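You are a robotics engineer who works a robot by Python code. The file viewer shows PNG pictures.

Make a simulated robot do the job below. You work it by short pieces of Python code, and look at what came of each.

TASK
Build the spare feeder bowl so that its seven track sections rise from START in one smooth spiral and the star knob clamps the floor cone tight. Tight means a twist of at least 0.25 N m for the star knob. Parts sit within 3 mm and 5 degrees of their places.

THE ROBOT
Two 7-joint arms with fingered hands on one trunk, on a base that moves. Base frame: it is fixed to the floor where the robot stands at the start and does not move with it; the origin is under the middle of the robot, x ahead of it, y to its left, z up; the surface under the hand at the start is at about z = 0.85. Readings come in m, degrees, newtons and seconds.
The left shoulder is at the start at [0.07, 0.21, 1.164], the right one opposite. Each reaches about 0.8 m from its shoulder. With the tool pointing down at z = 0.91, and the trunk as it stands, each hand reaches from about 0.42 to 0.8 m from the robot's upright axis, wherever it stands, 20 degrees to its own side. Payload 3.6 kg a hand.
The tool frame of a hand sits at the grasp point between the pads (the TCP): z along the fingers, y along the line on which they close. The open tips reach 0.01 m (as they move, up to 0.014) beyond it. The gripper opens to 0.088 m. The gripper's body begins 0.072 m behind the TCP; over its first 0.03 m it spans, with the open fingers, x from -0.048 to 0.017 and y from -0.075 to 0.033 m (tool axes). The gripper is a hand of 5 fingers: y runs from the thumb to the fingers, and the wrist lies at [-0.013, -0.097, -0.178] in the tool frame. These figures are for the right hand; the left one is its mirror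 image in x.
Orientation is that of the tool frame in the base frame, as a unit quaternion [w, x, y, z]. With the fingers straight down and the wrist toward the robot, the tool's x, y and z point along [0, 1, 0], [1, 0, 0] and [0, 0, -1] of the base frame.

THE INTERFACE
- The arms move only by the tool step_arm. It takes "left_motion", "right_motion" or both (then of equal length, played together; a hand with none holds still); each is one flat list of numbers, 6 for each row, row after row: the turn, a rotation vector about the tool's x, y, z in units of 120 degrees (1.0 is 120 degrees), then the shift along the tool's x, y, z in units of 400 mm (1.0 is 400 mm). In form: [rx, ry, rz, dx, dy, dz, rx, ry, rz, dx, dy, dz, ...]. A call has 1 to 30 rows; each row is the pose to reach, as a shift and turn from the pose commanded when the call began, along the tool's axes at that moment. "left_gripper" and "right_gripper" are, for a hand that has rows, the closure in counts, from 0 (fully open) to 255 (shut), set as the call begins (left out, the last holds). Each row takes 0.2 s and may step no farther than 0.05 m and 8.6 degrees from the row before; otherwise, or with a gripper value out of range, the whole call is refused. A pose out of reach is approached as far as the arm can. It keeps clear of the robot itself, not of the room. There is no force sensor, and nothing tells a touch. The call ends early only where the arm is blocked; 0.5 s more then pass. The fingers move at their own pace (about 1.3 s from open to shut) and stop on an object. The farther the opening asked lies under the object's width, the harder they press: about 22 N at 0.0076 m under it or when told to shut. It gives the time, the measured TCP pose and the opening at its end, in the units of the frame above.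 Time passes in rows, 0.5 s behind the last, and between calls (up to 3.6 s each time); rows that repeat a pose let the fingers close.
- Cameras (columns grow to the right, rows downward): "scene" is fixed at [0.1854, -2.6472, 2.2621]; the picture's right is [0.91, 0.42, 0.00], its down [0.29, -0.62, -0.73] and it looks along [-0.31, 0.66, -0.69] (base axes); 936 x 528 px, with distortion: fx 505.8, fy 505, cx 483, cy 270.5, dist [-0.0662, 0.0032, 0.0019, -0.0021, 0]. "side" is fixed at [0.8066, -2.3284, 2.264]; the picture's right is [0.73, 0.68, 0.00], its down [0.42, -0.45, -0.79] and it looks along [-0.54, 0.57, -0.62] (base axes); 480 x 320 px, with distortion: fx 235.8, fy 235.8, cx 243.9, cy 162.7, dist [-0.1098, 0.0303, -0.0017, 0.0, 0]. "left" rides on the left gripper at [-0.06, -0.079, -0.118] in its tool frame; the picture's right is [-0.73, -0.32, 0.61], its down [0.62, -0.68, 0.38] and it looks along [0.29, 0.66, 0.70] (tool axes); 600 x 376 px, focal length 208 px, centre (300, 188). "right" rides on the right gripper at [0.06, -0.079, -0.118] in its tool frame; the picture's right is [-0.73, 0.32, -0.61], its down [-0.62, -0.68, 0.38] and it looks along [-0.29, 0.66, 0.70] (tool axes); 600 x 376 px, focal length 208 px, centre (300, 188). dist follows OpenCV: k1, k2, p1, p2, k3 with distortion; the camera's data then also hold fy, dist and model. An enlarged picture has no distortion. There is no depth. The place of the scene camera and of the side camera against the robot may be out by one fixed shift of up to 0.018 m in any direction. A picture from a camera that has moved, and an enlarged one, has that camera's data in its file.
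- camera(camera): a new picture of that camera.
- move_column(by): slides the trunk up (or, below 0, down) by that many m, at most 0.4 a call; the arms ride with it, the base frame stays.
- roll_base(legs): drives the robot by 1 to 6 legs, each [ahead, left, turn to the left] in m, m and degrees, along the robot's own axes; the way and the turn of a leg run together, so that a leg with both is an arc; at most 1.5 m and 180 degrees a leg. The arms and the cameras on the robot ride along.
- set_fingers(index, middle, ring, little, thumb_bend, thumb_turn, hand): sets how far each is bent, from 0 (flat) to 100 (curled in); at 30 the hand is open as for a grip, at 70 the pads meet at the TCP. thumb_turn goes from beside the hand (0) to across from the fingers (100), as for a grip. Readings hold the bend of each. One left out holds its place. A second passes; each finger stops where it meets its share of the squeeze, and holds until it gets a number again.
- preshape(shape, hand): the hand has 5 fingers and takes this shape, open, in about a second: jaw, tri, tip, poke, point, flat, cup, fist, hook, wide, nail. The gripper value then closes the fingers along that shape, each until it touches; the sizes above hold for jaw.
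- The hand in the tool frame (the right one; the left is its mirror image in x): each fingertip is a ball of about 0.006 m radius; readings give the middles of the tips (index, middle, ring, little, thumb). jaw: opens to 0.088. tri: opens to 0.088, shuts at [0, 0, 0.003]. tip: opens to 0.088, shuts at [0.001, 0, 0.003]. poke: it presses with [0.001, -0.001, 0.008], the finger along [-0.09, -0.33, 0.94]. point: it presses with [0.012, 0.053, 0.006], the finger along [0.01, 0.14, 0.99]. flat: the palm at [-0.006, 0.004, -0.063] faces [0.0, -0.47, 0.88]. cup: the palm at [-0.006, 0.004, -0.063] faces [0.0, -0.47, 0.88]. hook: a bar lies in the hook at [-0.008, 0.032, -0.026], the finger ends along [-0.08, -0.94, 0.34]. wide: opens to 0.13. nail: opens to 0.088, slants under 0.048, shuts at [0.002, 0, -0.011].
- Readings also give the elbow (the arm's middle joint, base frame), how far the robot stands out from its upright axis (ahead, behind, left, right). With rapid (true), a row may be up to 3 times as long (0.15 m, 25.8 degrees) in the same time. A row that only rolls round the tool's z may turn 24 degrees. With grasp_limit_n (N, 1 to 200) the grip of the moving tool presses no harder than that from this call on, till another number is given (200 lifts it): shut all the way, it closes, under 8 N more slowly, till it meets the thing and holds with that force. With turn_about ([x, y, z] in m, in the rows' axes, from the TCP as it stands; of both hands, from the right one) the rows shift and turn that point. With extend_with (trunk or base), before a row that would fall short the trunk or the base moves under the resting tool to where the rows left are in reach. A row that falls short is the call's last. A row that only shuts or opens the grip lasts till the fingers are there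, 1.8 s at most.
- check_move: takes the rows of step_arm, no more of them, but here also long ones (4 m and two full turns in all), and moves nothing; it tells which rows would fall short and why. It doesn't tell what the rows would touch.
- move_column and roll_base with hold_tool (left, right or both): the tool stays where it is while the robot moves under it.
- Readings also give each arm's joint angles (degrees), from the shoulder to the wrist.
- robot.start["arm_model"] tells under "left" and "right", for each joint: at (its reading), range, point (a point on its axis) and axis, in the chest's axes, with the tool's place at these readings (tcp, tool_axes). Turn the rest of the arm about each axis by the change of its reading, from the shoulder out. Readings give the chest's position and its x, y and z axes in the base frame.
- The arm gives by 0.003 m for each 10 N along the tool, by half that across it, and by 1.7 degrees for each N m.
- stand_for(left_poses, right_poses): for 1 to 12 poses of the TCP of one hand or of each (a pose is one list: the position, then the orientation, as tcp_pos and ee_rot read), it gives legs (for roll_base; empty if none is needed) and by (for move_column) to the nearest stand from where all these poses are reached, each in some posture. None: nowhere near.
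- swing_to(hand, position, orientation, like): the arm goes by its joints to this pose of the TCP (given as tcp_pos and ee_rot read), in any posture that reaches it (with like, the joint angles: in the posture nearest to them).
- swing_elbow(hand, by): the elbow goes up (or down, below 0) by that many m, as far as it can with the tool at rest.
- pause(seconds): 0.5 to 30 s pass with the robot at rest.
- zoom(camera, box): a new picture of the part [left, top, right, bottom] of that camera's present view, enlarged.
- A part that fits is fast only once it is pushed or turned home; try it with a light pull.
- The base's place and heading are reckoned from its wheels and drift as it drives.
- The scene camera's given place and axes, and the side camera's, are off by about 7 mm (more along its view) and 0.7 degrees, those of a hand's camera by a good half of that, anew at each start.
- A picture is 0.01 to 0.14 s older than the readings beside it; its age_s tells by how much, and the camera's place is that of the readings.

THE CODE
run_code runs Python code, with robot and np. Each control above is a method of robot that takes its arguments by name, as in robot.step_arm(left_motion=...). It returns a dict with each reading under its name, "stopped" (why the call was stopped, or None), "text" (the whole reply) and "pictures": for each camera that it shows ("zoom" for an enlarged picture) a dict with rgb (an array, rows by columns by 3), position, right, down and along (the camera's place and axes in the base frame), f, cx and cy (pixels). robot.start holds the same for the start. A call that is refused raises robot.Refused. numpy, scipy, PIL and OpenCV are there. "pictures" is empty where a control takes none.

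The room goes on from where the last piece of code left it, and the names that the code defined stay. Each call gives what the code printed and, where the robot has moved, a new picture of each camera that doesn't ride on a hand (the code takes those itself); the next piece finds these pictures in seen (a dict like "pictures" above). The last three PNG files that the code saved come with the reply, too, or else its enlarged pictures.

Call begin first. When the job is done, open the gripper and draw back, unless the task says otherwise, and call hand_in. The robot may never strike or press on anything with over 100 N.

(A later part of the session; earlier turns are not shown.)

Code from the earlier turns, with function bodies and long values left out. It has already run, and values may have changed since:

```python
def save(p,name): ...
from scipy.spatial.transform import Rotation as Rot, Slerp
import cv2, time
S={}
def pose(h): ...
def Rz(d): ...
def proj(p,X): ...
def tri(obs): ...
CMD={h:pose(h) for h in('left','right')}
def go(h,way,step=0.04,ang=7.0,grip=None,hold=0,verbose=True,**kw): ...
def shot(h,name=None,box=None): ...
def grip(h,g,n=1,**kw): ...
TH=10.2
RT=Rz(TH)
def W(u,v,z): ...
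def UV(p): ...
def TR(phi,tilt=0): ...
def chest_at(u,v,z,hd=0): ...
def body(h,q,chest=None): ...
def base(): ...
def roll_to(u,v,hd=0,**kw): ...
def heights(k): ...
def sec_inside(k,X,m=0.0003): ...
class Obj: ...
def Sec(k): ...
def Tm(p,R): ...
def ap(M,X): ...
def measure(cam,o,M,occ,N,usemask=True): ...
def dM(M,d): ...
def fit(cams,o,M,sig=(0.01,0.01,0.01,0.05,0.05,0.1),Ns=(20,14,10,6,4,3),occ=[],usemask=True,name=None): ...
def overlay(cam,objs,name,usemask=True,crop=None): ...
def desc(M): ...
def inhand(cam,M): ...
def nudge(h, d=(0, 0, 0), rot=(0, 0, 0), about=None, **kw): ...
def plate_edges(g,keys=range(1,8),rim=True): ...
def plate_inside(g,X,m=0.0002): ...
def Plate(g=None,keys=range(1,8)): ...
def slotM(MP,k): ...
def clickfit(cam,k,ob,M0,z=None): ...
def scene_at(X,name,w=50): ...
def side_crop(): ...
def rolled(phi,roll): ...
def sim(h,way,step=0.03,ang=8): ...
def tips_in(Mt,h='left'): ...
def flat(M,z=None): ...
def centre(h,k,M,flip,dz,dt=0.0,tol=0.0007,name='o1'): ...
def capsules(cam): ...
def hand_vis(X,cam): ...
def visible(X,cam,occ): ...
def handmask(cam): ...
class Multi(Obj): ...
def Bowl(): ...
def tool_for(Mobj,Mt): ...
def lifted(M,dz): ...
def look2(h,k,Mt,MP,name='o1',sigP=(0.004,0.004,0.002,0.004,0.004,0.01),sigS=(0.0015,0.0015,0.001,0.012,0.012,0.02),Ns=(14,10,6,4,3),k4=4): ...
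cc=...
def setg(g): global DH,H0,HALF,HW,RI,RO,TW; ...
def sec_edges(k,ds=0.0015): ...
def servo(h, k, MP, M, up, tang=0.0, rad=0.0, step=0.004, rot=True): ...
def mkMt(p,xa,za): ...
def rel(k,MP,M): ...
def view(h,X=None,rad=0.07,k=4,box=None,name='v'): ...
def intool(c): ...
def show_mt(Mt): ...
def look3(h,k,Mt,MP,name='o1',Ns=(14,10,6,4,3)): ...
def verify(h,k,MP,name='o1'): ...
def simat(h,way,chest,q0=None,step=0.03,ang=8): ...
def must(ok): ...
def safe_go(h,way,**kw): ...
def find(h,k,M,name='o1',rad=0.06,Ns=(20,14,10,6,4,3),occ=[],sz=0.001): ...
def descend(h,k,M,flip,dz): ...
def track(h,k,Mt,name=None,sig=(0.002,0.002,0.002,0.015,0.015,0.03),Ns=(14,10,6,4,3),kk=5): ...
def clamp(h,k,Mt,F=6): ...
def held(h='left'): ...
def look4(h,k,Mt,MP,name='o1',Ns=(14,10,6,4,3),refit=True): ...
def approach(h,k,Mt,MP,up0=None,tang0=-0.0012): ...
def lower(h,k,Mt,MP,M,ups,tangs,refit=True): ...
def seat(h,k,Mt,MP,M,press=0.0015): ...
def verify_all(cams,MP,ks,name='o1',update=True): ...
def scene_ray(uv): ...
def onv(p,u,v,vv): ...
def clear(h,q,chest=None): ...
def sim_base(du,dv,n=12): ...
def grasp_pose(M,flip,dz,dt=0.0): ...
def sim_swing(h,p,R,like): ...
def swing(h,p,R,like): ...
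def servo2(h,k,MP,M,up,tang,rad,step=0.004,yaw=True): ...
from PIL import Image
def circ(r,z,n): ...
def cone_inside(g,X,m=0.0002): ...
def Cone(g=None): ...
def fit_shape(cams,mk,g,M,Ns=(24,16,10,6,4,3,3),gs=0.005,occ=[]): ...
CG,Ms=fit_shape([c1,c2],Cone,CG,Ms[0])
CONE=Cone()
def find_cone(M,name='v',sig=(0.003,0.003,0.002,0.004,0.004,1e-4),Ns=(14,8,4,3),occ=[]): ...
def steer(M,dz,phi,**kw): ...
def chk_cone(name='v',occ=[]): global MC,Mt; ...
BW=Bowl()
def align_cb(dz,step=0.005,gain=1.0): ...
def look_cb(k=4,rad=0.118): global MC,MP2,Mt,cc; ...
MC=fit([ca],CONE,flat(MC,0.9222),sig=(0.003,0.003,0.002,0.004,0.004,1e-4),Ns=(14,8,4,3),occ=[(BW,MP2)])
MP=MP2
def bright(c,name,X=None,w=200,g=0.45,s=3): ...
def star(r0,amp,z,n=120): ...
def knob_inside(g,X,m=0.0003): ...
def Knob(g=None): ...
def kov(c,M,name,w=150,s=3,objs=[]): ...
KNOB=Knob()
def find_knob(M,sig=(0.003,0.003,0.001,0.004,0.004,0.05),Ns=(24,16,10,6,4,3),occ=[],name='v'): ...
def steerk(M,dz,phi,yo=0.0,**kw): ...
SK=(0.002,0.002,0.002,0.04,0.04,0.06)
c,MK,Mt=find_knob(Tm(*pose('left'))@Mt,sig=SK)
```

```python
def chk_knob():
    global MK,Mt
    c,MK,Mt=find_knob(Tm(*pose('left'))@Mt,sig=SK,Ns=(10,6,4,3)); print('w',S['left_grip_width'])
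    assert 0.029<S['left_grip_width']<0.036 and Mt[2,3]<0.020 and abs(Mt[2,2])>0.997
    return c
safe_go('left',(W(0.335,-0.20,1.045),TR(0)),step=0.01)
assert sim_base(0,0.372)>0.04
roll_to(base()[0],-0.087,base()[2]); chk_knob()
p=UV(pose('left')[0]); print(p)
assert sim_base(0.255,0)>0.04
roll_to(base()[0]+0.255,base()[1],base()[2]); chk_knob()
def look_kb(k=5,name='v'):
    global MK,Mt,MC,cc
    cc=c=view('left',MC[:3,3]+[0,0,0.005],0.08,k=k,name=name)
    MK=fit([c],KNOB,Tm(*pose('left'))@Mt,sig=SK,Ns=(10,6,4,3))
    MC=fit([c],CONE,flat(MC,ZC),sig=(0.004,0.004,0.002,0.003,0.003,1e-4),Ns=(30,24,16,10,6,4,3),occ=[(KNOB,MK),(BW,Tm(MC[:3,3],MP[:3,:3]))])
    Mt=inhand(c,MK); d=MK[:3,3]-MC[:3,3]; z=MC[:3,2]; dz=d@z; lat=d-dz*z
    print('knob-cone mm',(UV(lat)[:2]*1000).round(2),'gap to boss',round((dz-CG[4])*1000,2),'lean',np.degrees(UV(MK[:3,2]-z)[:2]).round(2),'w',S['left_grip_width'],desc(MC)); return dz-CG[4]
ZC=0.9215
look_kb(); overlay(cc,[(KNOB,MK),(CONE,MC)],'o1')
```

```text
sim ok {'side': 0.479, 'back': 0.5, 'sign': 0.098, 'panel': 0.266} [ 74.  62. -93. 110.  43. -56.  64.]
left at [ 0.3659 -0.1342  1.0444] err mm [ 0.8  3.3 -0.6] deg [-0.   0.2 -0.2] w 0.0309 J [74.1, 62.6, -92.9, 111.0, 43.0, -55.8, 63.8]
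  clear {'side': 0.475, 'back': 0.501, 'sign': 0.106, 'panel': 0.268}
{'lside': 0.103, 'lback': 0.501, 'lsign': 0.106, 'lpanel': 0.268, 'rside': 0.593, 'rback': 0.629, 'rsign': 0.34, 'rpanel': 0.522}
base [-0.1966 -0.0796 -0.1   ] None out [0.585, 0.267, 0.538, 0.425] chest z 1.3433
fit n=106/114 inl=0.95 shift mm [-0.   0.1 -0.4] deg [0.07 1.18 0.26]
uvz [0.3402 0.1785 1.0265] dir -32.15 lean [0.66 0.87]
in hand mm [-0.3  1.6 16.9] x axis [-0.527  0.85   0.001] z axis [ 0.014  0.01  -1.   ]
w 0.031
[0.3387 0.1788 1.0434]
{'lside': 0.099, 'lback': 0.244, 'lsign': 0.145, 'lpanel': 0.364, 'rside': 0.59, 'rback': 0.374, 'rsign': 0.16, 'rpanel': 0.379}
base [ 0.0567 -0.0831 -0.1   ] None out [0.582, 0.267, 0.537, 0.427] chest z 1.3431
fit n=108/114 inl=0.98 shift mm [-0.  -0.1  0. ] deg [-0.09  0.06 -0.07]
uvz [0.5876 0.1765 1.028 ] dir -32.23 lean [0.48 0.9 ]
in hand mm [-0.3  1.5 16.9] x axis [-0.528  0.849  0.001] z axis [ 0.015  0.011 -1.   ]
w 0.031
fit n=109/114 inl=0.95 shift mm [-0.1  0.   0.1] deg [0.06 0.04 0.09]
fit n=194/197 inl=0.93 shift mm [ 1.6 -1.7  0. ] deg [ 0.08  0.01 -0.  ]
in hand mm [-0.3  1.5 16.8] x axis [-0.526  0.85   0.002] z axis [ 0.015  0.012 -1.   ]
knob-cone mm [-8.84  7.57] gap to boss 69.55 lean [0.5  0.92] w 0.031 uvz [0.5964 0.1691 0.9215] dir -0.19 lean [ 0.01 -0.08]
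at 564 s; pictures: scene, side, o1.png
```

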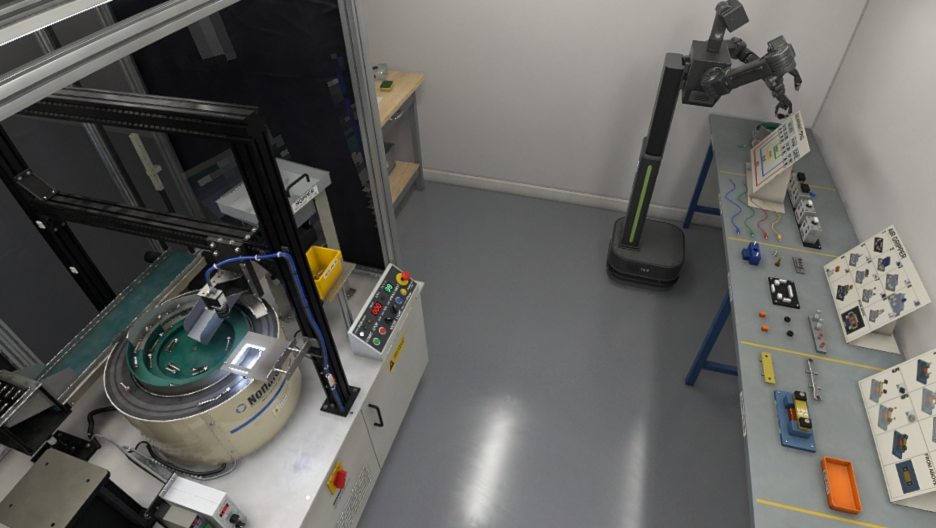

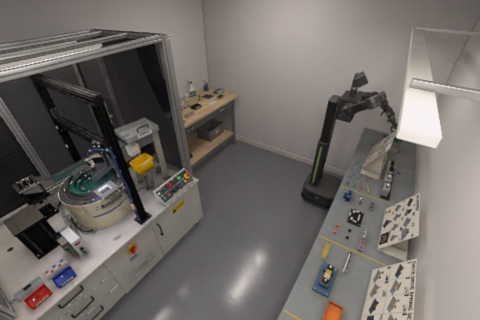

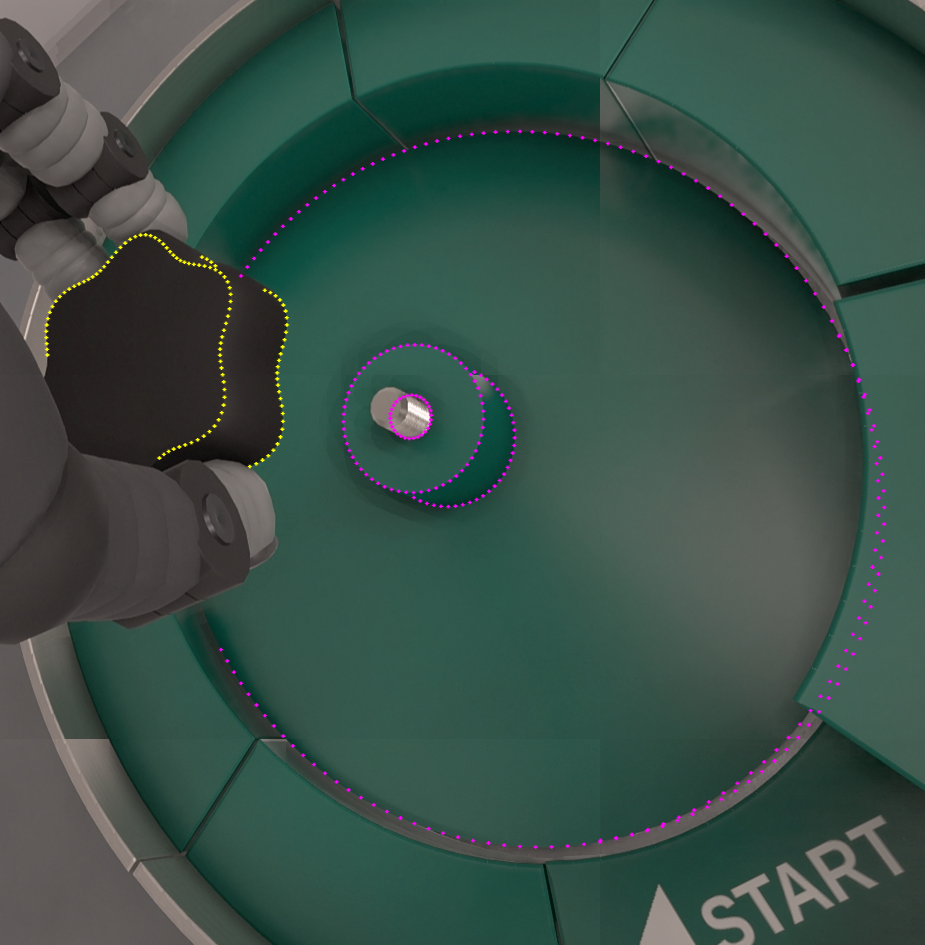

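```python
def phi_now(): return (np.degrees(np.arctan2(CMD['left'][1][1,1],CMD['left'][1][0,1]))-TH+180)%360-180
def align_kb(gap,dphi=0.0,gain=1.0,step=0.005,off=(0,0),ang=6):
    z=np.array([0,0,1.]); tgt=MC[:3,3]+MC[:3,2]*(CG[4]+gap)+W(off[0],off[1],0)
    Q=Rz(dphi)@Rot.from_rotvec(np.cross(MK[:3,2],MC[:3,2])*gain).as_matrix()
    p,R=pose('left'); pc,Rc=CMD['left']; p2=tgt+Q@(p-MK[:3,3])
    must(go('left',(pc+p2-p,Q@Rc),step=step,ang=ang))
def rel_cam(c,M):
    Mi=np.linalg.inv(M); q={a:b for a,b in c.items() if a!='caps'}; t,R=c['tool']
    q.update(position=ap(Mi,c['position']),right=Mi[:3,:3]@c['right'],down=Mi[:3,:3]@c['down'],along=Mi[:3,:3]@c['along'],tool=(ap(Mi,t),Mi[:3,:3]@R)); return q
def nox(M): return Tm(M[:3,3],Rot.from_rotvec(np.cross([0,0,1.],M[:3,2])).as_matrix()@RT)
SV=[]
align_kb(0.06,30-phi_now()); look_kb(k=6); SV.append(rel_cam(cc,nox(MC))); print(phi_now())
for i in range(2):
    align_kb(0.06,-60,gain=0); look_kb(k=6); SV.append(rel_cam(cc,nox(MC))); print(phi_now())
def Stud(g): return Obj([circ(g[0],0,40)],None)
ims=[]
for q in SV:
    u,v=proj(q,np.array([[0,0,0.049]]))[0]; u0,v0=int(u)-50,int(v)-50; print(u0,v0)
    im=cv2.resize(q['rgb'][v0:v0+100,u0:u0+100],None,fx=5,fy=5,interpolation=cv2.INTER_CUBIC)
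    for a,b in (proj(q,circ(0.0028,0.049,24))-[u0,v0])*5: cv2.circle(im,(int(a),int(b)),2,(255,255,0),-1)
    ims.append(im)
Image.fromarray(np.hstack(ims)).save('o1.png')
```

```text
left at [0.5588 0.2709 1.0336] err mm [ 3.  -0.  -1.7] deg [-0.   0.4  0.3] w 0.031 J [75.4, 51.8, -95.2, 108.2, 37.7, -79.7, 96.0]
fit n=109/114 inl=0.97 shift mm [ 0.   0.  -0.1] deg [-0.04 -0.03 -0.09]
fit n=213/214 inl=0.94 shift mm [ 0.8  0.5 -0.1] deg [ 0.15  0.25 -0.  ]
in hand mm [-0.3  1.5 16.9] x axis [-0.528  0.849  0.002] z axis [ 0.015  0.012 -1.   ]
knob-cone mm [ 1.67 -0.92] gap to boss 58.26 lean [0.17 0.06] w 0.031 uvz [0.5972 0.1696 0.9214] dir -0.19 lean [ 0.25 -0.15]
29.99248661610261
left at [0.5561 0.274  1.0361] err mm [ 2.4  0.9 -1. ] deg [ 0.2  0.4 -0.1] w 0.0306 J [83.1, 62.7, -104.5, 102.8, 68.2, -34.8, 20.1]
fit n=104/113 inl=0.93 shift mm [-0.1  0.3 -0. ] deg [ 0.06 -0.24 -0.75]
fit n=232/232 inl=0.97 shift mm [-0.7 -1.   0.6] deg [ 0.18 -0.04  0.  ]
in hand mm [-0.1  1.3 16.9] x axis [-0.539  0.843  0.001] z axis [ 0.012  0.008 -1.   ]
knob-cone mm [0.63 2.4 ] gap to boss 60.04 lean [ 0.13 -0.15] w 0.0306 uvz [0.5965 0.1686 0.9221] dir -0.19 lean [-0.04 -0.18]
-30.00751338389739
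left at [0.5574 0.2722 1.0364] err mm [ 3.   0.5 -0.6] deg [-0.2  0.5  0. ] w 0.0316 J [76.7, 51.4, -92.8, 73.7, 124.2, -63.8, -81.3]
fit n=103/112 inl=0.92 shift mm [0.  0.2 0. ] deg [ 0.51 -0.4   1.8 ]
fit n=205/208 inl=0.94 shift mm [-2.4 -0.6  0.6] deg [ 0.04 -0.09 -0.  ]
in hand mm [-0.   1.1 16.9] x axis [-0.512  0.859  0.012] z axis [ 0.005  0.017 -1.   ]
knob-cone mm [ 2.86 -0.03] gap to boss 60.44 lean [-0.01 -0.22] w 0.0316 uvz [0.5942 0.168  0.9221] dir -0.19 lean [-0.09 -0.04]
-90.00751338389735
424 477
437 476
442 465
at 571 s; pictures: scene, side, o1.png
```

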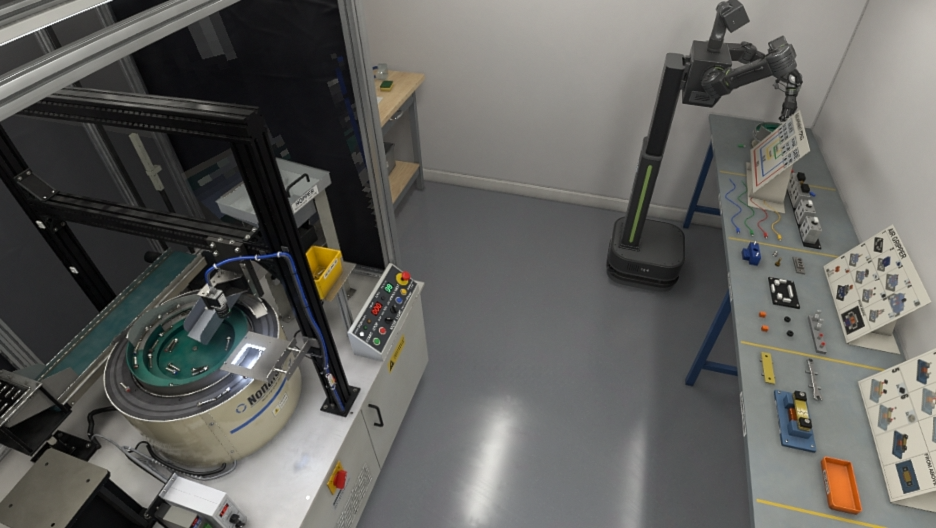

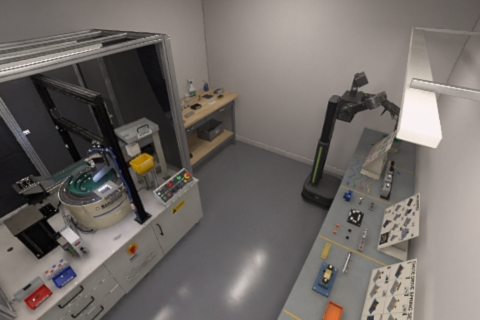

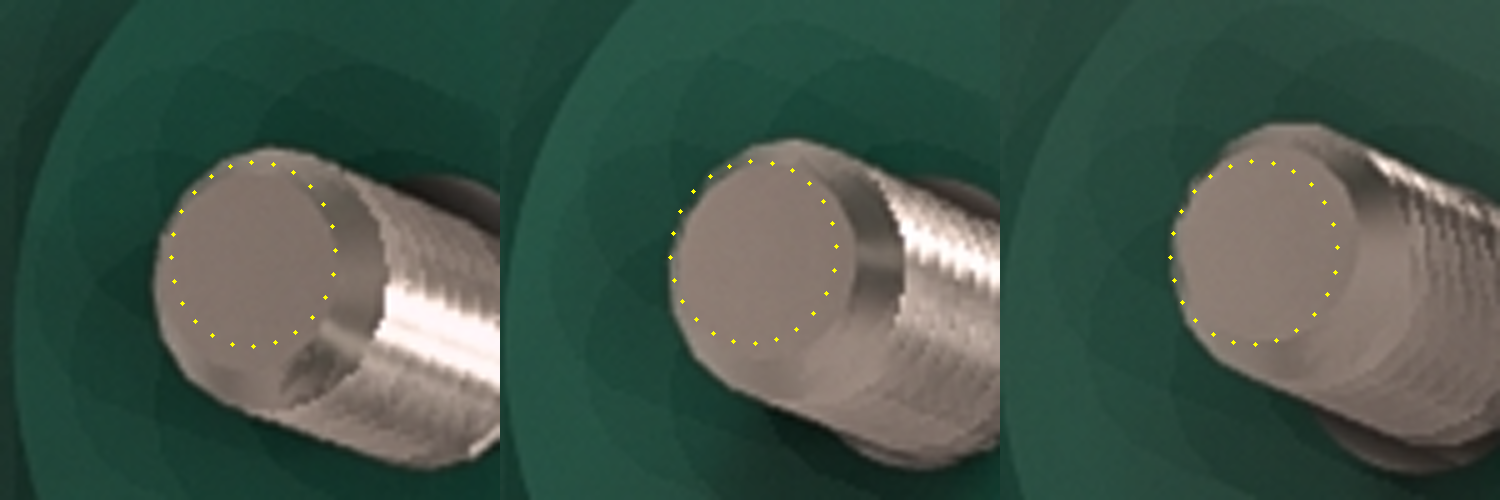

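```python
X,e=tri([(SV[0],424+248/5,477+265/5),(SV[1],437+267/5,476+258/5),(SV[2],442+268/5,465+243/5)]); print(X*1000,e)
STO=X[:2].copy()
align_kb(0.05,120,gain=0,ang=7); look_kb(k=6)
align_kb(0.02,0,gain=0.5,off=STO); look_kb(k=6)
align_kb(0.0145,0,gain=0.3,off=STO,step=0.003); look_kb(k=6)
kov(cc,MK,'o1',w=250,s=2,objs=[(CONE,MC)])
```

```text
[-0.4904  0.0245 49.0839] [array([0.6, 1. ]), array([-0.6,  0.3]), array([-0.6,  0.2])]
left at [0.5547 0.2694 1.0253] err mm [ 3.8  0.4 -1.3] deg [-0.2  0.2  0.1] w 0.0319 J [77.7, 51.1, -100.8, 107.9, 37.2, -77.2, 99.6]
fit n=107/114 inl=0.95 shift mm [ 0.1 -0.4  0. ] deg [-0.84 -0.61 -1.75]
fit n=182/216 inl=0.91 shift mm [3.1 2.3 0.5] deg [0.11 0.2  0.  ]
in hand mm [-0.4  1.  16.9] x axis [-0.538  0.843  0.001] z axis [ 0.023  0.015 -1.   ]
knob-cone mm [-2.88 -2.75] gap to boss 49.4 lean [0.07 0.73] w 0.0319 uvz [0.5972 0.1703 0.922 ] dir -0.19 lean [ 0.2  -0.11]
left at [0.5557 0.2727 0.9968] err mm [ 3.   0.6 -0.4] deg [-0.2  0.5  0.1] w 0.0319 J [78.2, 49.2, -106.2, 104.5, 35.8, -73.3, 102.4]
fit n=106/115 inl=0.96 shift mm [-0.  -0.1  0.1] deg [-0.06 -0.02 -0.09]
fit n=169/170 inl=0.95 shift mm [-0.6 -0.8  0.9] deg [0.1  0.24 0.  ]
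in hand mm [-0.4  1.  16.8] x axis [-0.539  0.842  0.   ] z axis [ 0.024  0.016 -1.   ]
knob-cone mm [-0.76  1.15] gap to boss 20.59 lean [0.25 0.32] w 0.0319 uvz [0.5967 0.1694 0.9224] dir -0.19 lean [ 0.24 -0.1 ]
left at [0.5549 0.2717 0.9909] err mm [ 1.8  0.7 -0.2] deg [0.  0.2 0. ] w 0.0319 J [77.3, 48.7, -106.4, 104.1, 34.4, -73.1, 103.4]
fit n=108/114 inl=0.94 shift mm [-0.  -0.1  0.1] deg [-0.01  0.02 -0.02]
fit n=150/154 inl=0.97 shift mm [-0.5  1.   1.7] deg [0.16 0.24 0.  ]
in hand mm [-0.5  0.9 16.7] x axis [-0.54   0.842  0.   ] z axis [ 0.024  0.016 -1.   ]
knob-cone mm [-1.07 -0.69] gap to boss 13.9 lean [-0.17  0.16] w 0.0319 uvz [0.5962 0.1705 0.9232] dir -0.19 lean [ 0.24 -0.16]
at 579 s; pictures: scene, side, o1.png
```

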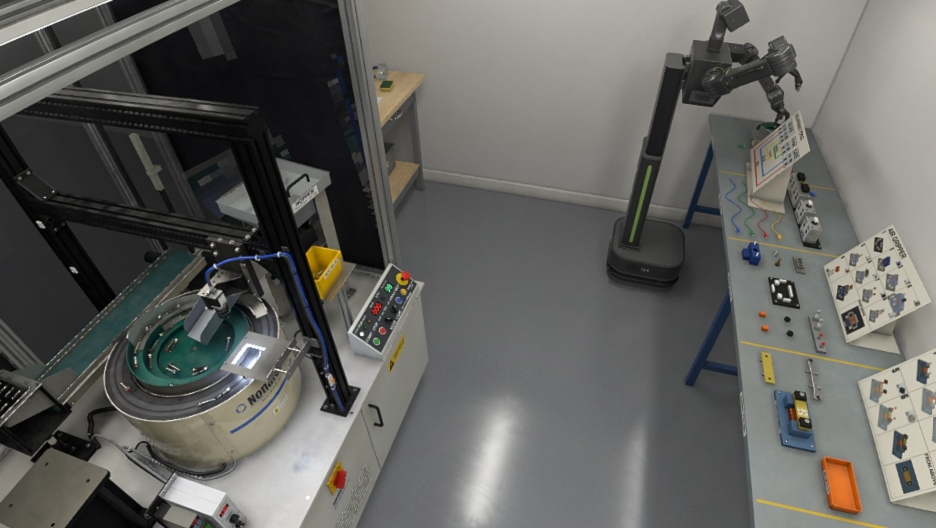

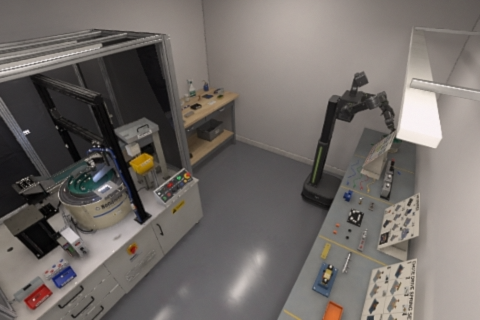

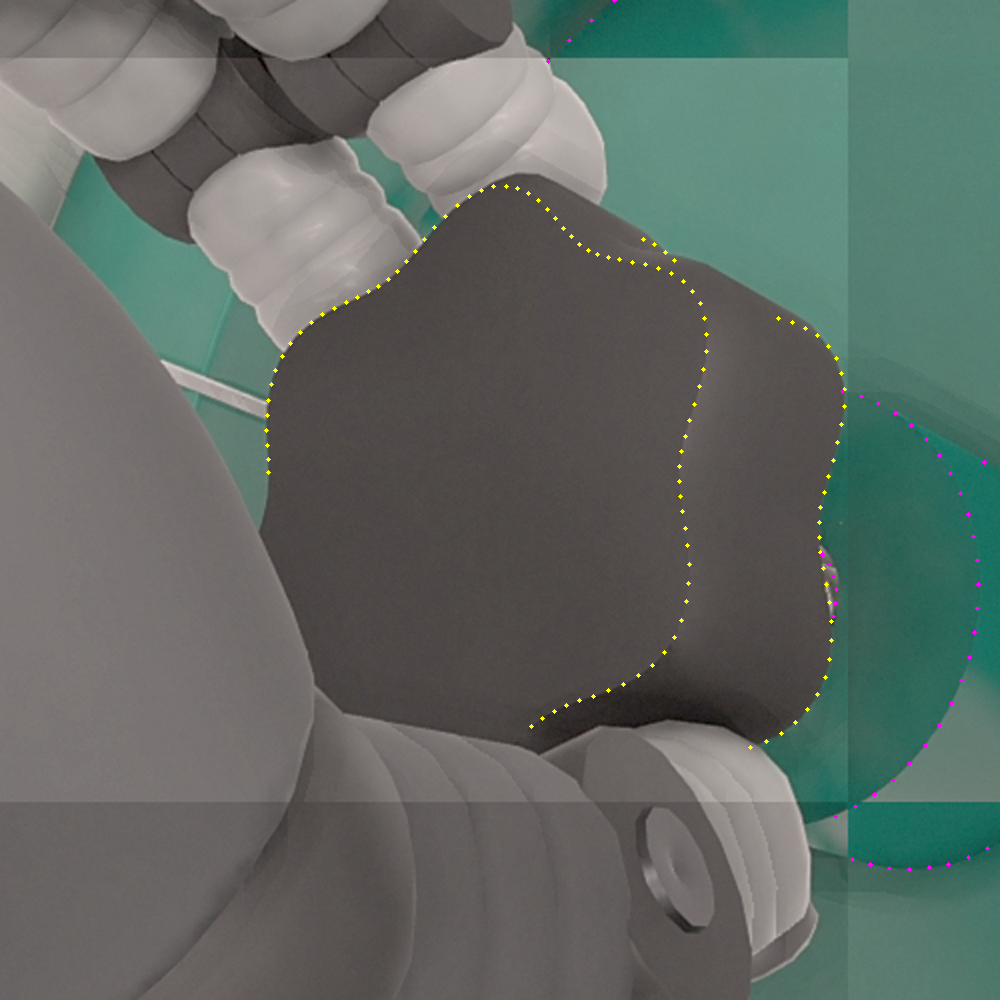

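```python
def latk(): d=MK[:3,3]-MC[:3,3]; z=MC[:3,2]; return UV(d-(d@z)*z)[:2]
z0=Mt[2,3]; hist=[]
for i in range(5):
    e=(STO-latk())*0.6
    must(nudge('left',(e[0],e[1],-0.0015),step=0.001)); g=look_kb(k=6); hist.append((CMD['left'][0][2],g,Mt[2,3]))
    if Mt[2,3]<z0-0.0008 or abs(Mt[2,2])<0.998: print('contact'); break
print(np.array(hist).round(4))
kov(cc,MK,'o1',w=250,s=2,objs=[(CONE,MC)])
```

```text
left at [0.5578 0.2702 0.9881] err mm [ 4.5 -1.3 -1.5] deg [0.  0.2 0. ] w 0.0319 J [77.1, 48.5, -106.3, 103.7, 34.4, -73.0, 103.4]
fit n=108/114 inl=0.95 shift mm [-0.  -0.1  0. ] deg [-0.07  0.01  0.06]
fit n=117/117 inl=0.97 shift mm [ 1.4 -1.6  0.1] deg [0.15 0.25 0.  ]
in hand mm [-0.5  0.9 16.7] x axis [-0.539  0.843  0.001] z axis [ 0.025  0.017 -1.   ]
knob-cone mm [ 0.04 -1.17] gap to boss 12.79 lean [-0.17  0.22] w 0.0319 uvz [0.5976 0.1689 0.9216] dir -0.19 lean [ 0.25 -0.15]
left at [0.5549 0.2719 0.9878] err mm [ 2.  -0.2 -0.3] deg [0.  0.2 0. ] w 0.0319 J [76.9, 48.7, -106.4, 103.8, 34.1, -72.8, 103.5]
fit n=108/116 inl=0.94 shift mm [ 0.2 -0.1 -0.1] deg [-0.43 -0.32  0.11]
fit n=147/150 inl=0.97 shift mm [-1.3  0.8  1.7] deg [0.2  0.23 0.  ]
in hand mm [-0.7  0.9 16.8] x axis [-0.537  0.844 -0.005] z axis [ 0.034  0.016 -0.999]
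knob-cone mm [-0.99  0.13] gap to boss 10.79 lean [-0.48  0.7 ] w 0.0319 uvz [0.5963 0.1697 0.9232] dir -0.19 lean [ 0.23 -0.2 ]
left at [0.5568 0.2723 0.9848] err mm [ 3.6  0.2 -1.8] deg [0.  0.2 0. ] w 0.0319 J [76.6, 48.5, -106.4, 103.4, 33.9, -72.6, 103.6]
fit n=110/116 inl=0.95 shift mm [-0.  -0.1  0. ] deg [-0.4  -0.04 -0.05]
fit n=143/144 inl=0.97 shift mm [ 1.5 -0.1  0.7] deg [0.19 0.22 0.  ]
in hand mm [-0.8  0.9 16.7] x axis [-0.538  0.843 -0.006] z axis [ 0.041  0.019 -0.999]
knob-cone mm [-0.6   0.16] gap to boss 8.86 lean [-0.51  1.1 ] w 0.0319 uvz [0.5978 0.1696 0.9222] dir -0.19 lean [ 0.22 -0.19]
left at [0.5572 0.2726 0.9828] err mm [ 3.9  0.6 -2.3] deg [0.  0.2 0. ] w 0.0319 J [76.5, 48.5, -106.4, 103.3, 33.8, -72.5, 103.6]
fit n=110/117 inl=0.95 shift mm [-0.  -0.2  0.1] deg [-0.38 -0.1   0.08]
fit n=144/144 inl=0.98 shift mm [ 0.3  0.2 -0.4] deg [ 0.2   0.23 -0.  ]
in hand mm [-1.   0.7 16.6] x axis [-0.536  0.844 -0.008] z axis [ 0.047  0.02  -0.999]
knob-cone mm [-0.51  0.04] gap to boss 8.03 lean [-0.63  1.48] w 0.0319 uvz [0.5981 0.1697 0.9211] dir -0.19 lean [ 0.23 -0.2 ]
left at [0.5562 0.2719 0.9824] err mm [ 2.9 -0.1 -1.2] deg [0.  0.2 0. ] w 0.0319 J [76.4, 48.4, -106.4, 103.1, 33.7, -72.3, 103.6]
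fit n=110/117 inl=0.95 shift mm [ 0.  -0.4 -0. ] deg [-1.   -0.25  0.05]
fit n=136/138 inl=0.98 shift mm [-1.1 -0.4  0.5] deg [0.21 0.22 0.  ]
in hand mm [-1.4  0.5 16.7] x axis [-0.535  0.845 -0.013] z axis [ 0.065  0.025 -0.998]
knob-cone mm [-0.43 -0.57] gap to boss 6.71 lean [-0.87  2.48] w 0.0319 uvz [0.597  0.1694 0.922 ] dir -0.19 lean [ 0.22 -0.21]
contact
[[0.9896 0.0128 0.0167]
 [0.9881 0.0108 0.0168]
 [0.9866 0.0089 0.0167]
 [0.9851 0.008  0.0166]
 [0.9836 0.0067 0.0167]]
at 583 s; pictures: scene, side, o1.png
```

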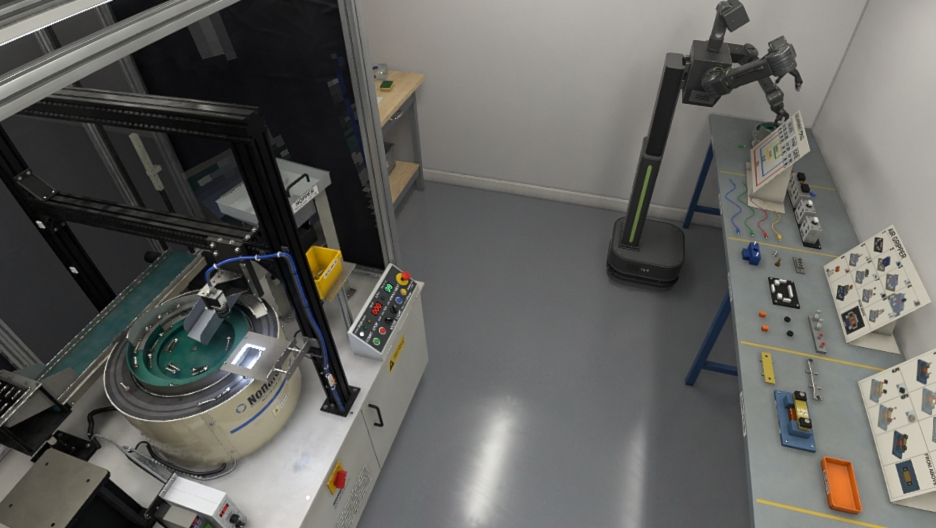

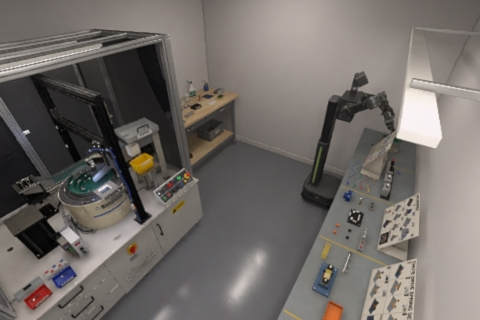

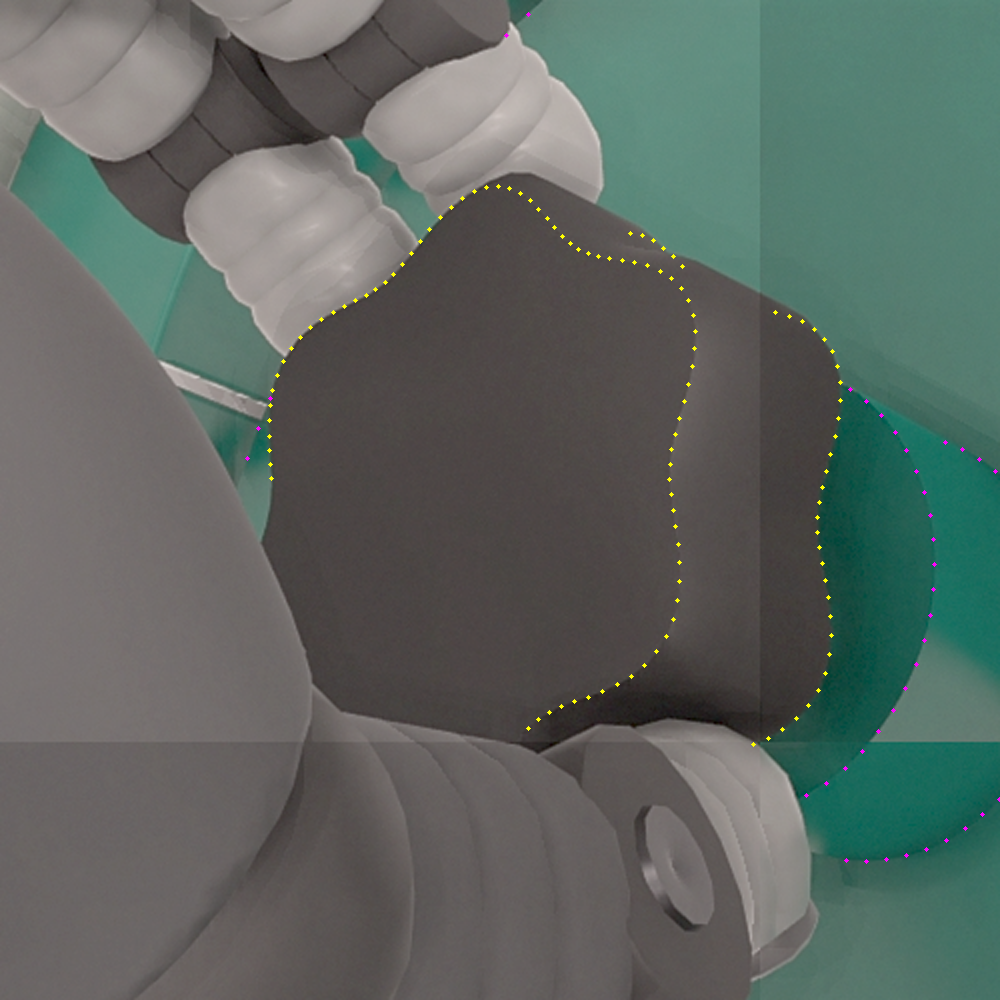

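```python
def leank(): return UV(MK[:3,2]-MC[:3,2])[:2]
e=-leank()*0.016
must(nudge('left',(e[0],e[1],0),step=0.001)); g=look_kb(k=6); hist.append((CMD['left'][0][2],g,Mt[2,3]))
for i in range(2):
    e=-leank()*0.010
    must(nudge('left',(e[0],e[1],-0.001),step=0.001)); g=look_kb(k=6); hist.append((CMD['left'][0][2],g,Mt[2,3]))
    if Mt[2,3]<z0-0.0008 or abs(Mt[2,2])<0.996: print('contact'); break
print(np.array(hist).round(4))
kov(cc,MK,'o1',w=250,s=2,objs=[(CONE,MC)])
```

```text
left at [0.557  0.2711 0.9819] err mm [ 3.3 -0.3 -1.7] deg [0.  0.2 0. ] w 0.0319 J [76.3, 48.4, -106.5, 103.0, 33.7, -72.2, 103.6]
fit n=106/113 inl=0.95 shift mm [-0.3 -0.1 -0.1] deg [ 2.07  0.9  -0.  ]
fit n=134/134 inl=0.99 shift mm [ 0.7 -1.   0.7] deg [ 0.19  0.21 -0.  ]
in hand mm [-1.3  0.2 16.7] x axis [-0.536  0.844  0.004] z axis [ 0.026  0.021 -0.999]
knob-cone mm [-0.8 -0.7] gap to boss 5.91 lean [0.05 0.4 ] w 0.0319 uvz [0.5977 0.1684 0.9222] dir -0.19 lean [ 0.21 -0.19]
left at [0.5572 0.2709 0.9816] err mm [ 3.5 -0.4 -1. ] deg [0.  0.2 0. ] w 0.032 J [76.2, 48.3, -106.4, 102.9, 33.6, -72.2, 103.6]
fit n=107/112 inl=0.96 shift mm [-0.2  0.1  0.3] deg [0.09 0.1  0.04]
fit n=134/135 inl=0.96 shift mm [-0.  -0.1  0.6] deg [0.19 0.21 0.  ]
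in hand mm [-1.1  0.1 16.5] x axis [-0.535  0.845  0.006] z axis [ 0.023  0.021 -0.999]
knob-cone mm [-0.84 -0.71] gap to boss 5.98 lean [0.14 0.31] w 0.032 uvz [0.5977 0.1684 0.9221] dir -0.19 lean [ 0.21 -0.19]
left at [0.5562 0.272  0.9812] err mm [ 2.6  0.7 -0.4] deg [0.  0.2 0. ] w 0.032 J [76.1, 48.2, -106.4, 102.8, 33.6, -72.2, 103.7]
fit n=106/113 inl=0.95 shift mm [0.1 0.3 0.4] deg [ 0.03 -0.06 -0.06]
fit n=138/143 inl=0.98 shift mm [-0.8  1.5  0.7] deg [0.18 0.23 0.  ]
in hand mm [-0.8  0.3 16.1] x axis [-0.536  0.844  0.005] z axis [ 0.023  0.02  -1.   ]
knob-cone mm [-0.76 -0.63] gap to boss 5.86 lean [0.07 0.26] w 0.032 uvz [0.5969 0.1698 0.9222] dir -0.19 lean [ 0.23 -0.18]
[[0.9896 0.0128 0.0167]
 [0.9881 0.0108 0.0168]
 [0.9866 0.0089 0.0167]
 [0.9851 0.008  0.0166]
 [0.9836 0.0067 0.0167]
 [0.9836 0.0059 0.0167]
 [0.9826 0.006  0.0165]
 [0.9816 0.0059 0.0161]]
at 584 s; pictures: scene, side, o1.png
```

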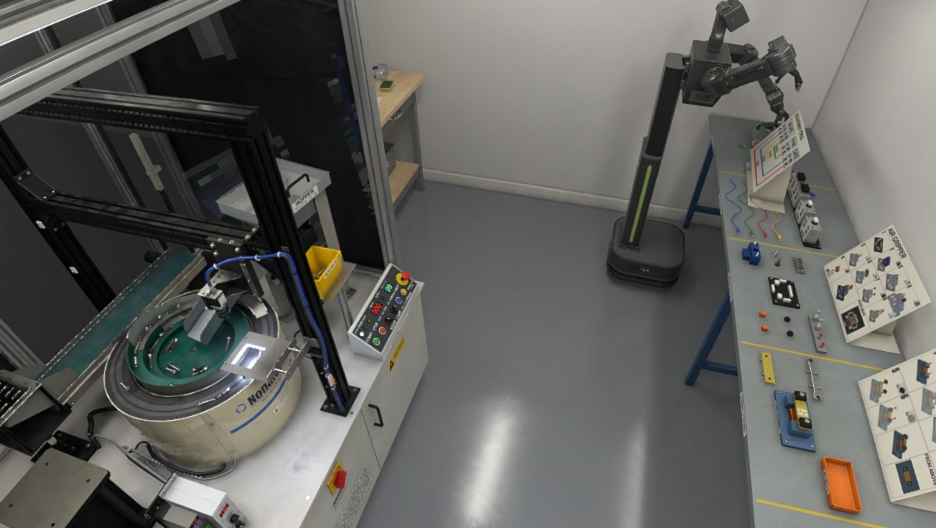

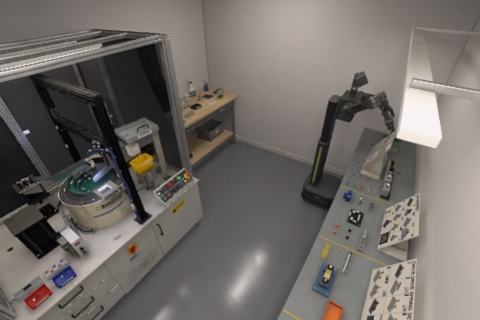

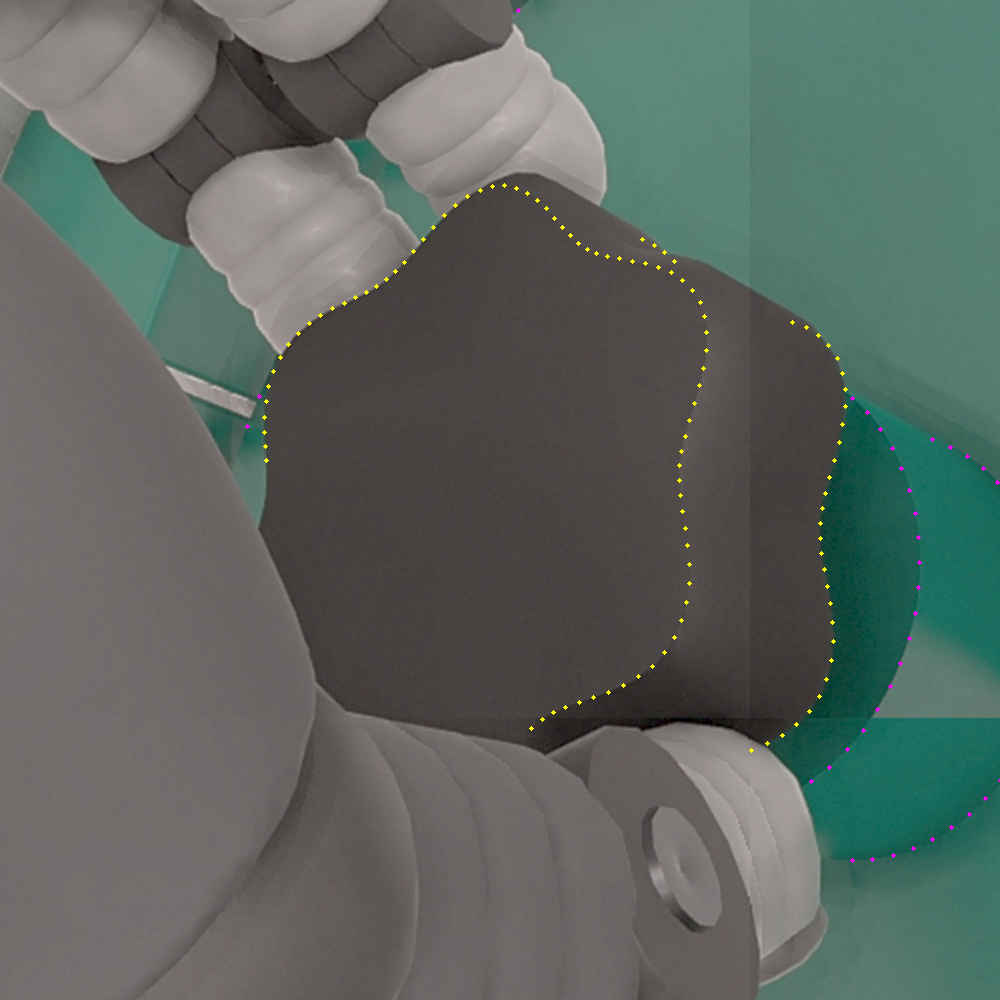

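```python
P30,R30=CMD['left'][0].copy(),CMD['left'][1].copy(); print(P30,phi_now())
TAB=np.array([[0,0],[-0.0005,-0.0009],[-0.0024,-0.0003]])
def axis_pose(phi,dz=0.0):
    o=np.array([np.interp(-phi,[-30,30,90],TAB[:,i]) for i in(0,1)])
    return P30+[o[0],o[1],dz],Rz(phi-30)@R30
def kyaw(): return np.degrees(np.arctan2(MK[1,0],MK[0,0]))-TH
log=[(30,g,kyaw())]
for ph in(0,-30,-60,-90):
    must(go('left',axis_pose(ph,-0.00125*(30-ph)/360),ang=6)); g=look_kb(k=6); log.append((ph,g,kyaw()))
    if abs(Mt[2,2])<0.994 or S['left_grip_width']<0.028: print('odd'); break
print(np.array(log).round(4))
kov(cc,MK,'o1',w=250,s=2,objs=[(CONE,MC)])
```

```text
[0.5536 0.2713 0.9816] 29.985892365515213
left at [0.5567 0.2698 0.9812] err mm [ 3.3 -1.  -0.3] deg [-0.2  0.2 -0.1] w 0.0321 J [80.4, 55.6, -111.7, 104.6, 33.2, -47.6, 78.3]
fit n=109/113 inl=0.93 shift mm [0.1 0.2 0.2] deg [ 0.16 -0.15  1.48]
fit n=119/120 inl=0.98 shift mm [ 0.4 -2.7  1. ] deg [0.15 0.1  0.  ]
in hand mm [-0.7  0.4 15.9] x axis [-0.514  0.858  0.004] z axis [ 0.021  0.017 -1.   ]
knob-cone mm [-1.09 -0.43] gap to boss 5.75 lean [0.15 0.26] w 0.0321 uvz [0.5973 0.1671 0.9225] dir -0.19 lean [ 0.1  -0.15]
left at [0.5565 0.2698 0.9809] err mm [ 3.4 -0.6 -0.5] deg [0.1 0.5 0. ] w 0.0321 J [91.3, 55.0, -127.1, 97.6, 56.7, -19.7, 37.5]
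fit n=98/116 inl=0.94 shift mm [-0.3 -0.2  0.2] deg [-0.1  -0.07 -0.02]
fit n=167/169 inl=0.97 shift mm [-0.6 -0.6  1. ] deg [0.17 0.09 0.  ]
in hand mm [-0.9  0.2 15.7] x axis [-0.514  0.857  0.002] z axis [ 0.022  0.016 -1.   ]
knob-cone mm [-1.24 -0.08] gap to boss 5.61 lean [0.26 0.06] w 0.0321 uvz [0.5967 0.1665 0.9225] dir -0.19 lean [ 0.09 -0.17]
left at [0.5554 0.2713 0.9807] err mm [ 3.2  0.6 -0.6] deg [-0.1  0.3  0. ] w 0.0327 J [80.8, 56.0, -110.7, 85.5, 120.0, -31.0, -53.3]
fit n=108/113 inl=0.94 shift mm [ 0.3 -0.5 -0.1] deg [ 0.47 -0.13 -0.35]
fit n=176/177 inl=0.97 shift mm [-0.6  0.8  0.8] deg [ 0.29 -0.12  0.  ]
in hand mm [-0.9  0.8 15.9] x axis [-0.52   0.854  0.01 ] z axis [ 0.016  0.021 -1.   ]
knob-cone mm [-1.31  0.31] gap to boss 5.56 lean [ 0.18 -0.09] w 0.0327 uvz [0.596  0.1673 0.9223] dir -0.19 lean [-0.12 -0.29]
left at [0.5536 0.2715 0.9798] err mm [ 2.4  0.5 -1.4] deg [-0.3  0.3  0. ] w 0.0331 J [74.3, 48.6, -99.9, 68.6, 130.5, -57.6, -90.0]
fit n=104/111 inl=0.94 shift mm [ 1.  -0.4  0.2] deg [ 0.25  0.   -1.59]
fit n=175/175 inl=0.97 shift mm [-1.5 -0.3  0.1] deg [ 0.1  -0.17  0.  ]
in hand mm [ 0.1  1.2 15.7] x axis [-0.543  0.839  0.013] z axis [ 0.016  0.026 -1.   ]
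knob-cone mm [-1.15  0.7 ] gap to boss 5.5 lean [ 0.14 -0.15] w 0.0331 uvz [0.5946 0.167  0.9216] dir -0.19 lean [-0.17 -0.1 ]
[[  30.        0.0059   -2.4236]
 [   0.        0.0057  -31.0803]
 [ -30.        0.0056  -60.95  ]
 [ -60.        0.0056  -91.2749]
 [ -90.        0.0055 -122.8946]]
at 591 s; pictures: scene, side, o1.png
```

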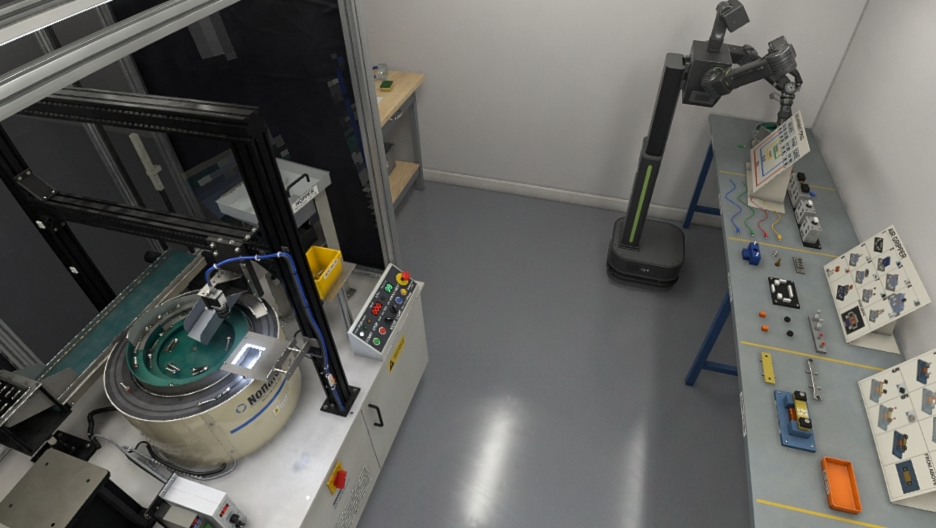

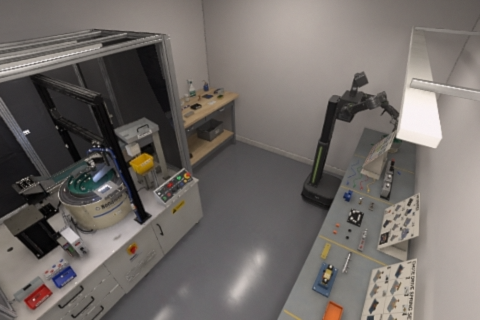

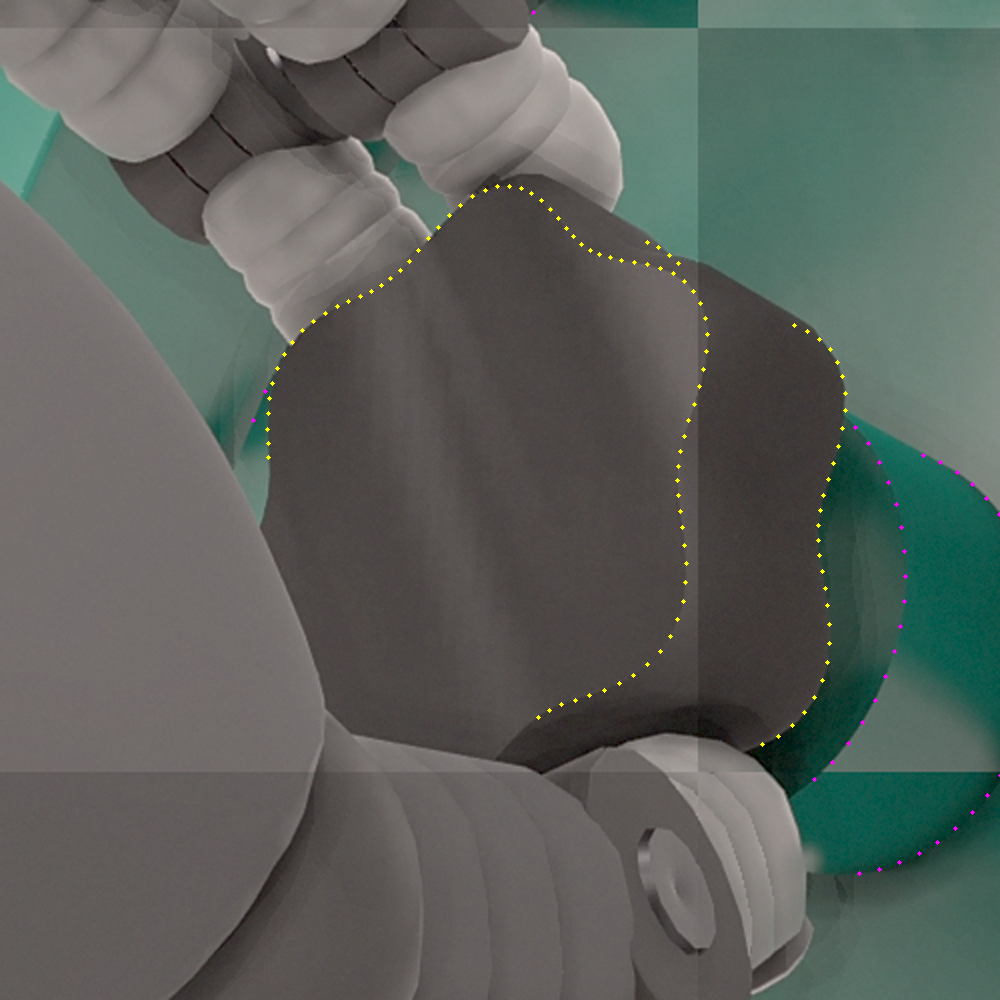

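```python
DZ=-0.00042
must(go('left',axis_pose(-90,DZ+0.0035),step=0.001)); g=look_kb(k=6)
assert g<0.0062
grip('left',100,grasp_limit_n=5); g=look_kb(k=6)
MKW=MK.copy()
must(go('left',axis_pose(30,DZ+0.003),ang=8))
def relock():
    # the knob stands still while the hand turns: start the fit from its last place in the room
    global Mt
    Mt=np.linalg.inv(Tm(*pose('left')))@MKW
relock(); g=look_kb(k=6); print(kyaw())
kov(cc,MK,'o1',w=250,s=2,objs=[(CONE,MC)])
```

```text
left at [0.5538 0.2738 0.9812] err mm [ 2.6  2.8 -3.4] deg [-0.3  0.3 -0.1] w 0.0324 J [74.4, 48.5, -99.9, 68.6, 130.3, -57.7, -89.8]
fit n=106/111 inl=0.93 shift mm [-0.4  0.  -0.7] deg [-0.09 -0.15  0.05]
fit n=139/139 inl=0.95 shift mm [0.2 2.2 0.7] deg [ 0.01 -0.22  0.  ]
in hand mm [-0.4  1.1 16.4] x axis [-0.543  0.84   0.013] z axis [ 0.013  0.024 -1.   ]
knob-cone mm [-1.15  0.73] gap to boss 5.58 lean [ 0.03 -0.15] w 0.0324 uvz [0.5948 0.1692 0.9222] dir -0.19 lean [-0.22 -0.01]
100 w 0.0537 [45.0, 45.0, 95.0, 96.0, 46.0, 100.0] [[-0.0082, 0.0315, 0.0046], [0.0066, 0.0329, 0.0046], [0.0216, -0.0059, -0.0464], [0.0303, -0.0074, -0.0526], [0.0, -0.034, 0.0018]] None
fit n=133/138 inl=0.98 shift mm [-0.3  0.3 -1.6] deg [ 0.01 -0.04 -0.03]
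fit n=209/213 inl=0.92 shift mm [ 0.1 -1.5  1.4] deg [ 0.07 -0.27 -0.  ]
in hand mm [-0.6  0.8 18. ] x axis [-0.543  0.84   0.014] z axis [ 0.012  0.024 -1.   ]
knob-cone mm [-1.07  0.71] gap to boss 5.51 lean [-0.08 -0.08] w 0.0537 uvz [0.5949 0.1677 0.9229] dir -0.19 lean [-0.27 -0.07]
left at [0.5559 0.2721 0.9828] err mm [ 2.3  0.8 -1.3] deg [ 0.1  0.  -0.1] w 0.0538 J [74.6, 49.0, -103.4, 103.6, 33.2, -73.6, 102.0]
fit n=133/140 inl=0.96 shift mm [ 2.2  0.1 -0.7] deg [-0.29  0.55 -0.18]
fit n=150/157 inl=0.93 shift mm [1.7 1.4 0.7] deg [ 0.08  0.14 -0.  ]
in hand mm [-1.5 -0.4 18.1] x axis [-0.453 -0.891 -0.03 ] z axis [ 0.024  0.022 -0.999]
knob-cone mm [-0.85 -0.63] gap to boss 5.51 lean [0.05 0.23] w 0.0538 uvz [0.5965 0.1691 0.9222] dir -0.19 lean [ 0.14 -0.08]
-123.1605688420432
at 597 s; pictures: scene, side, o1.png
```

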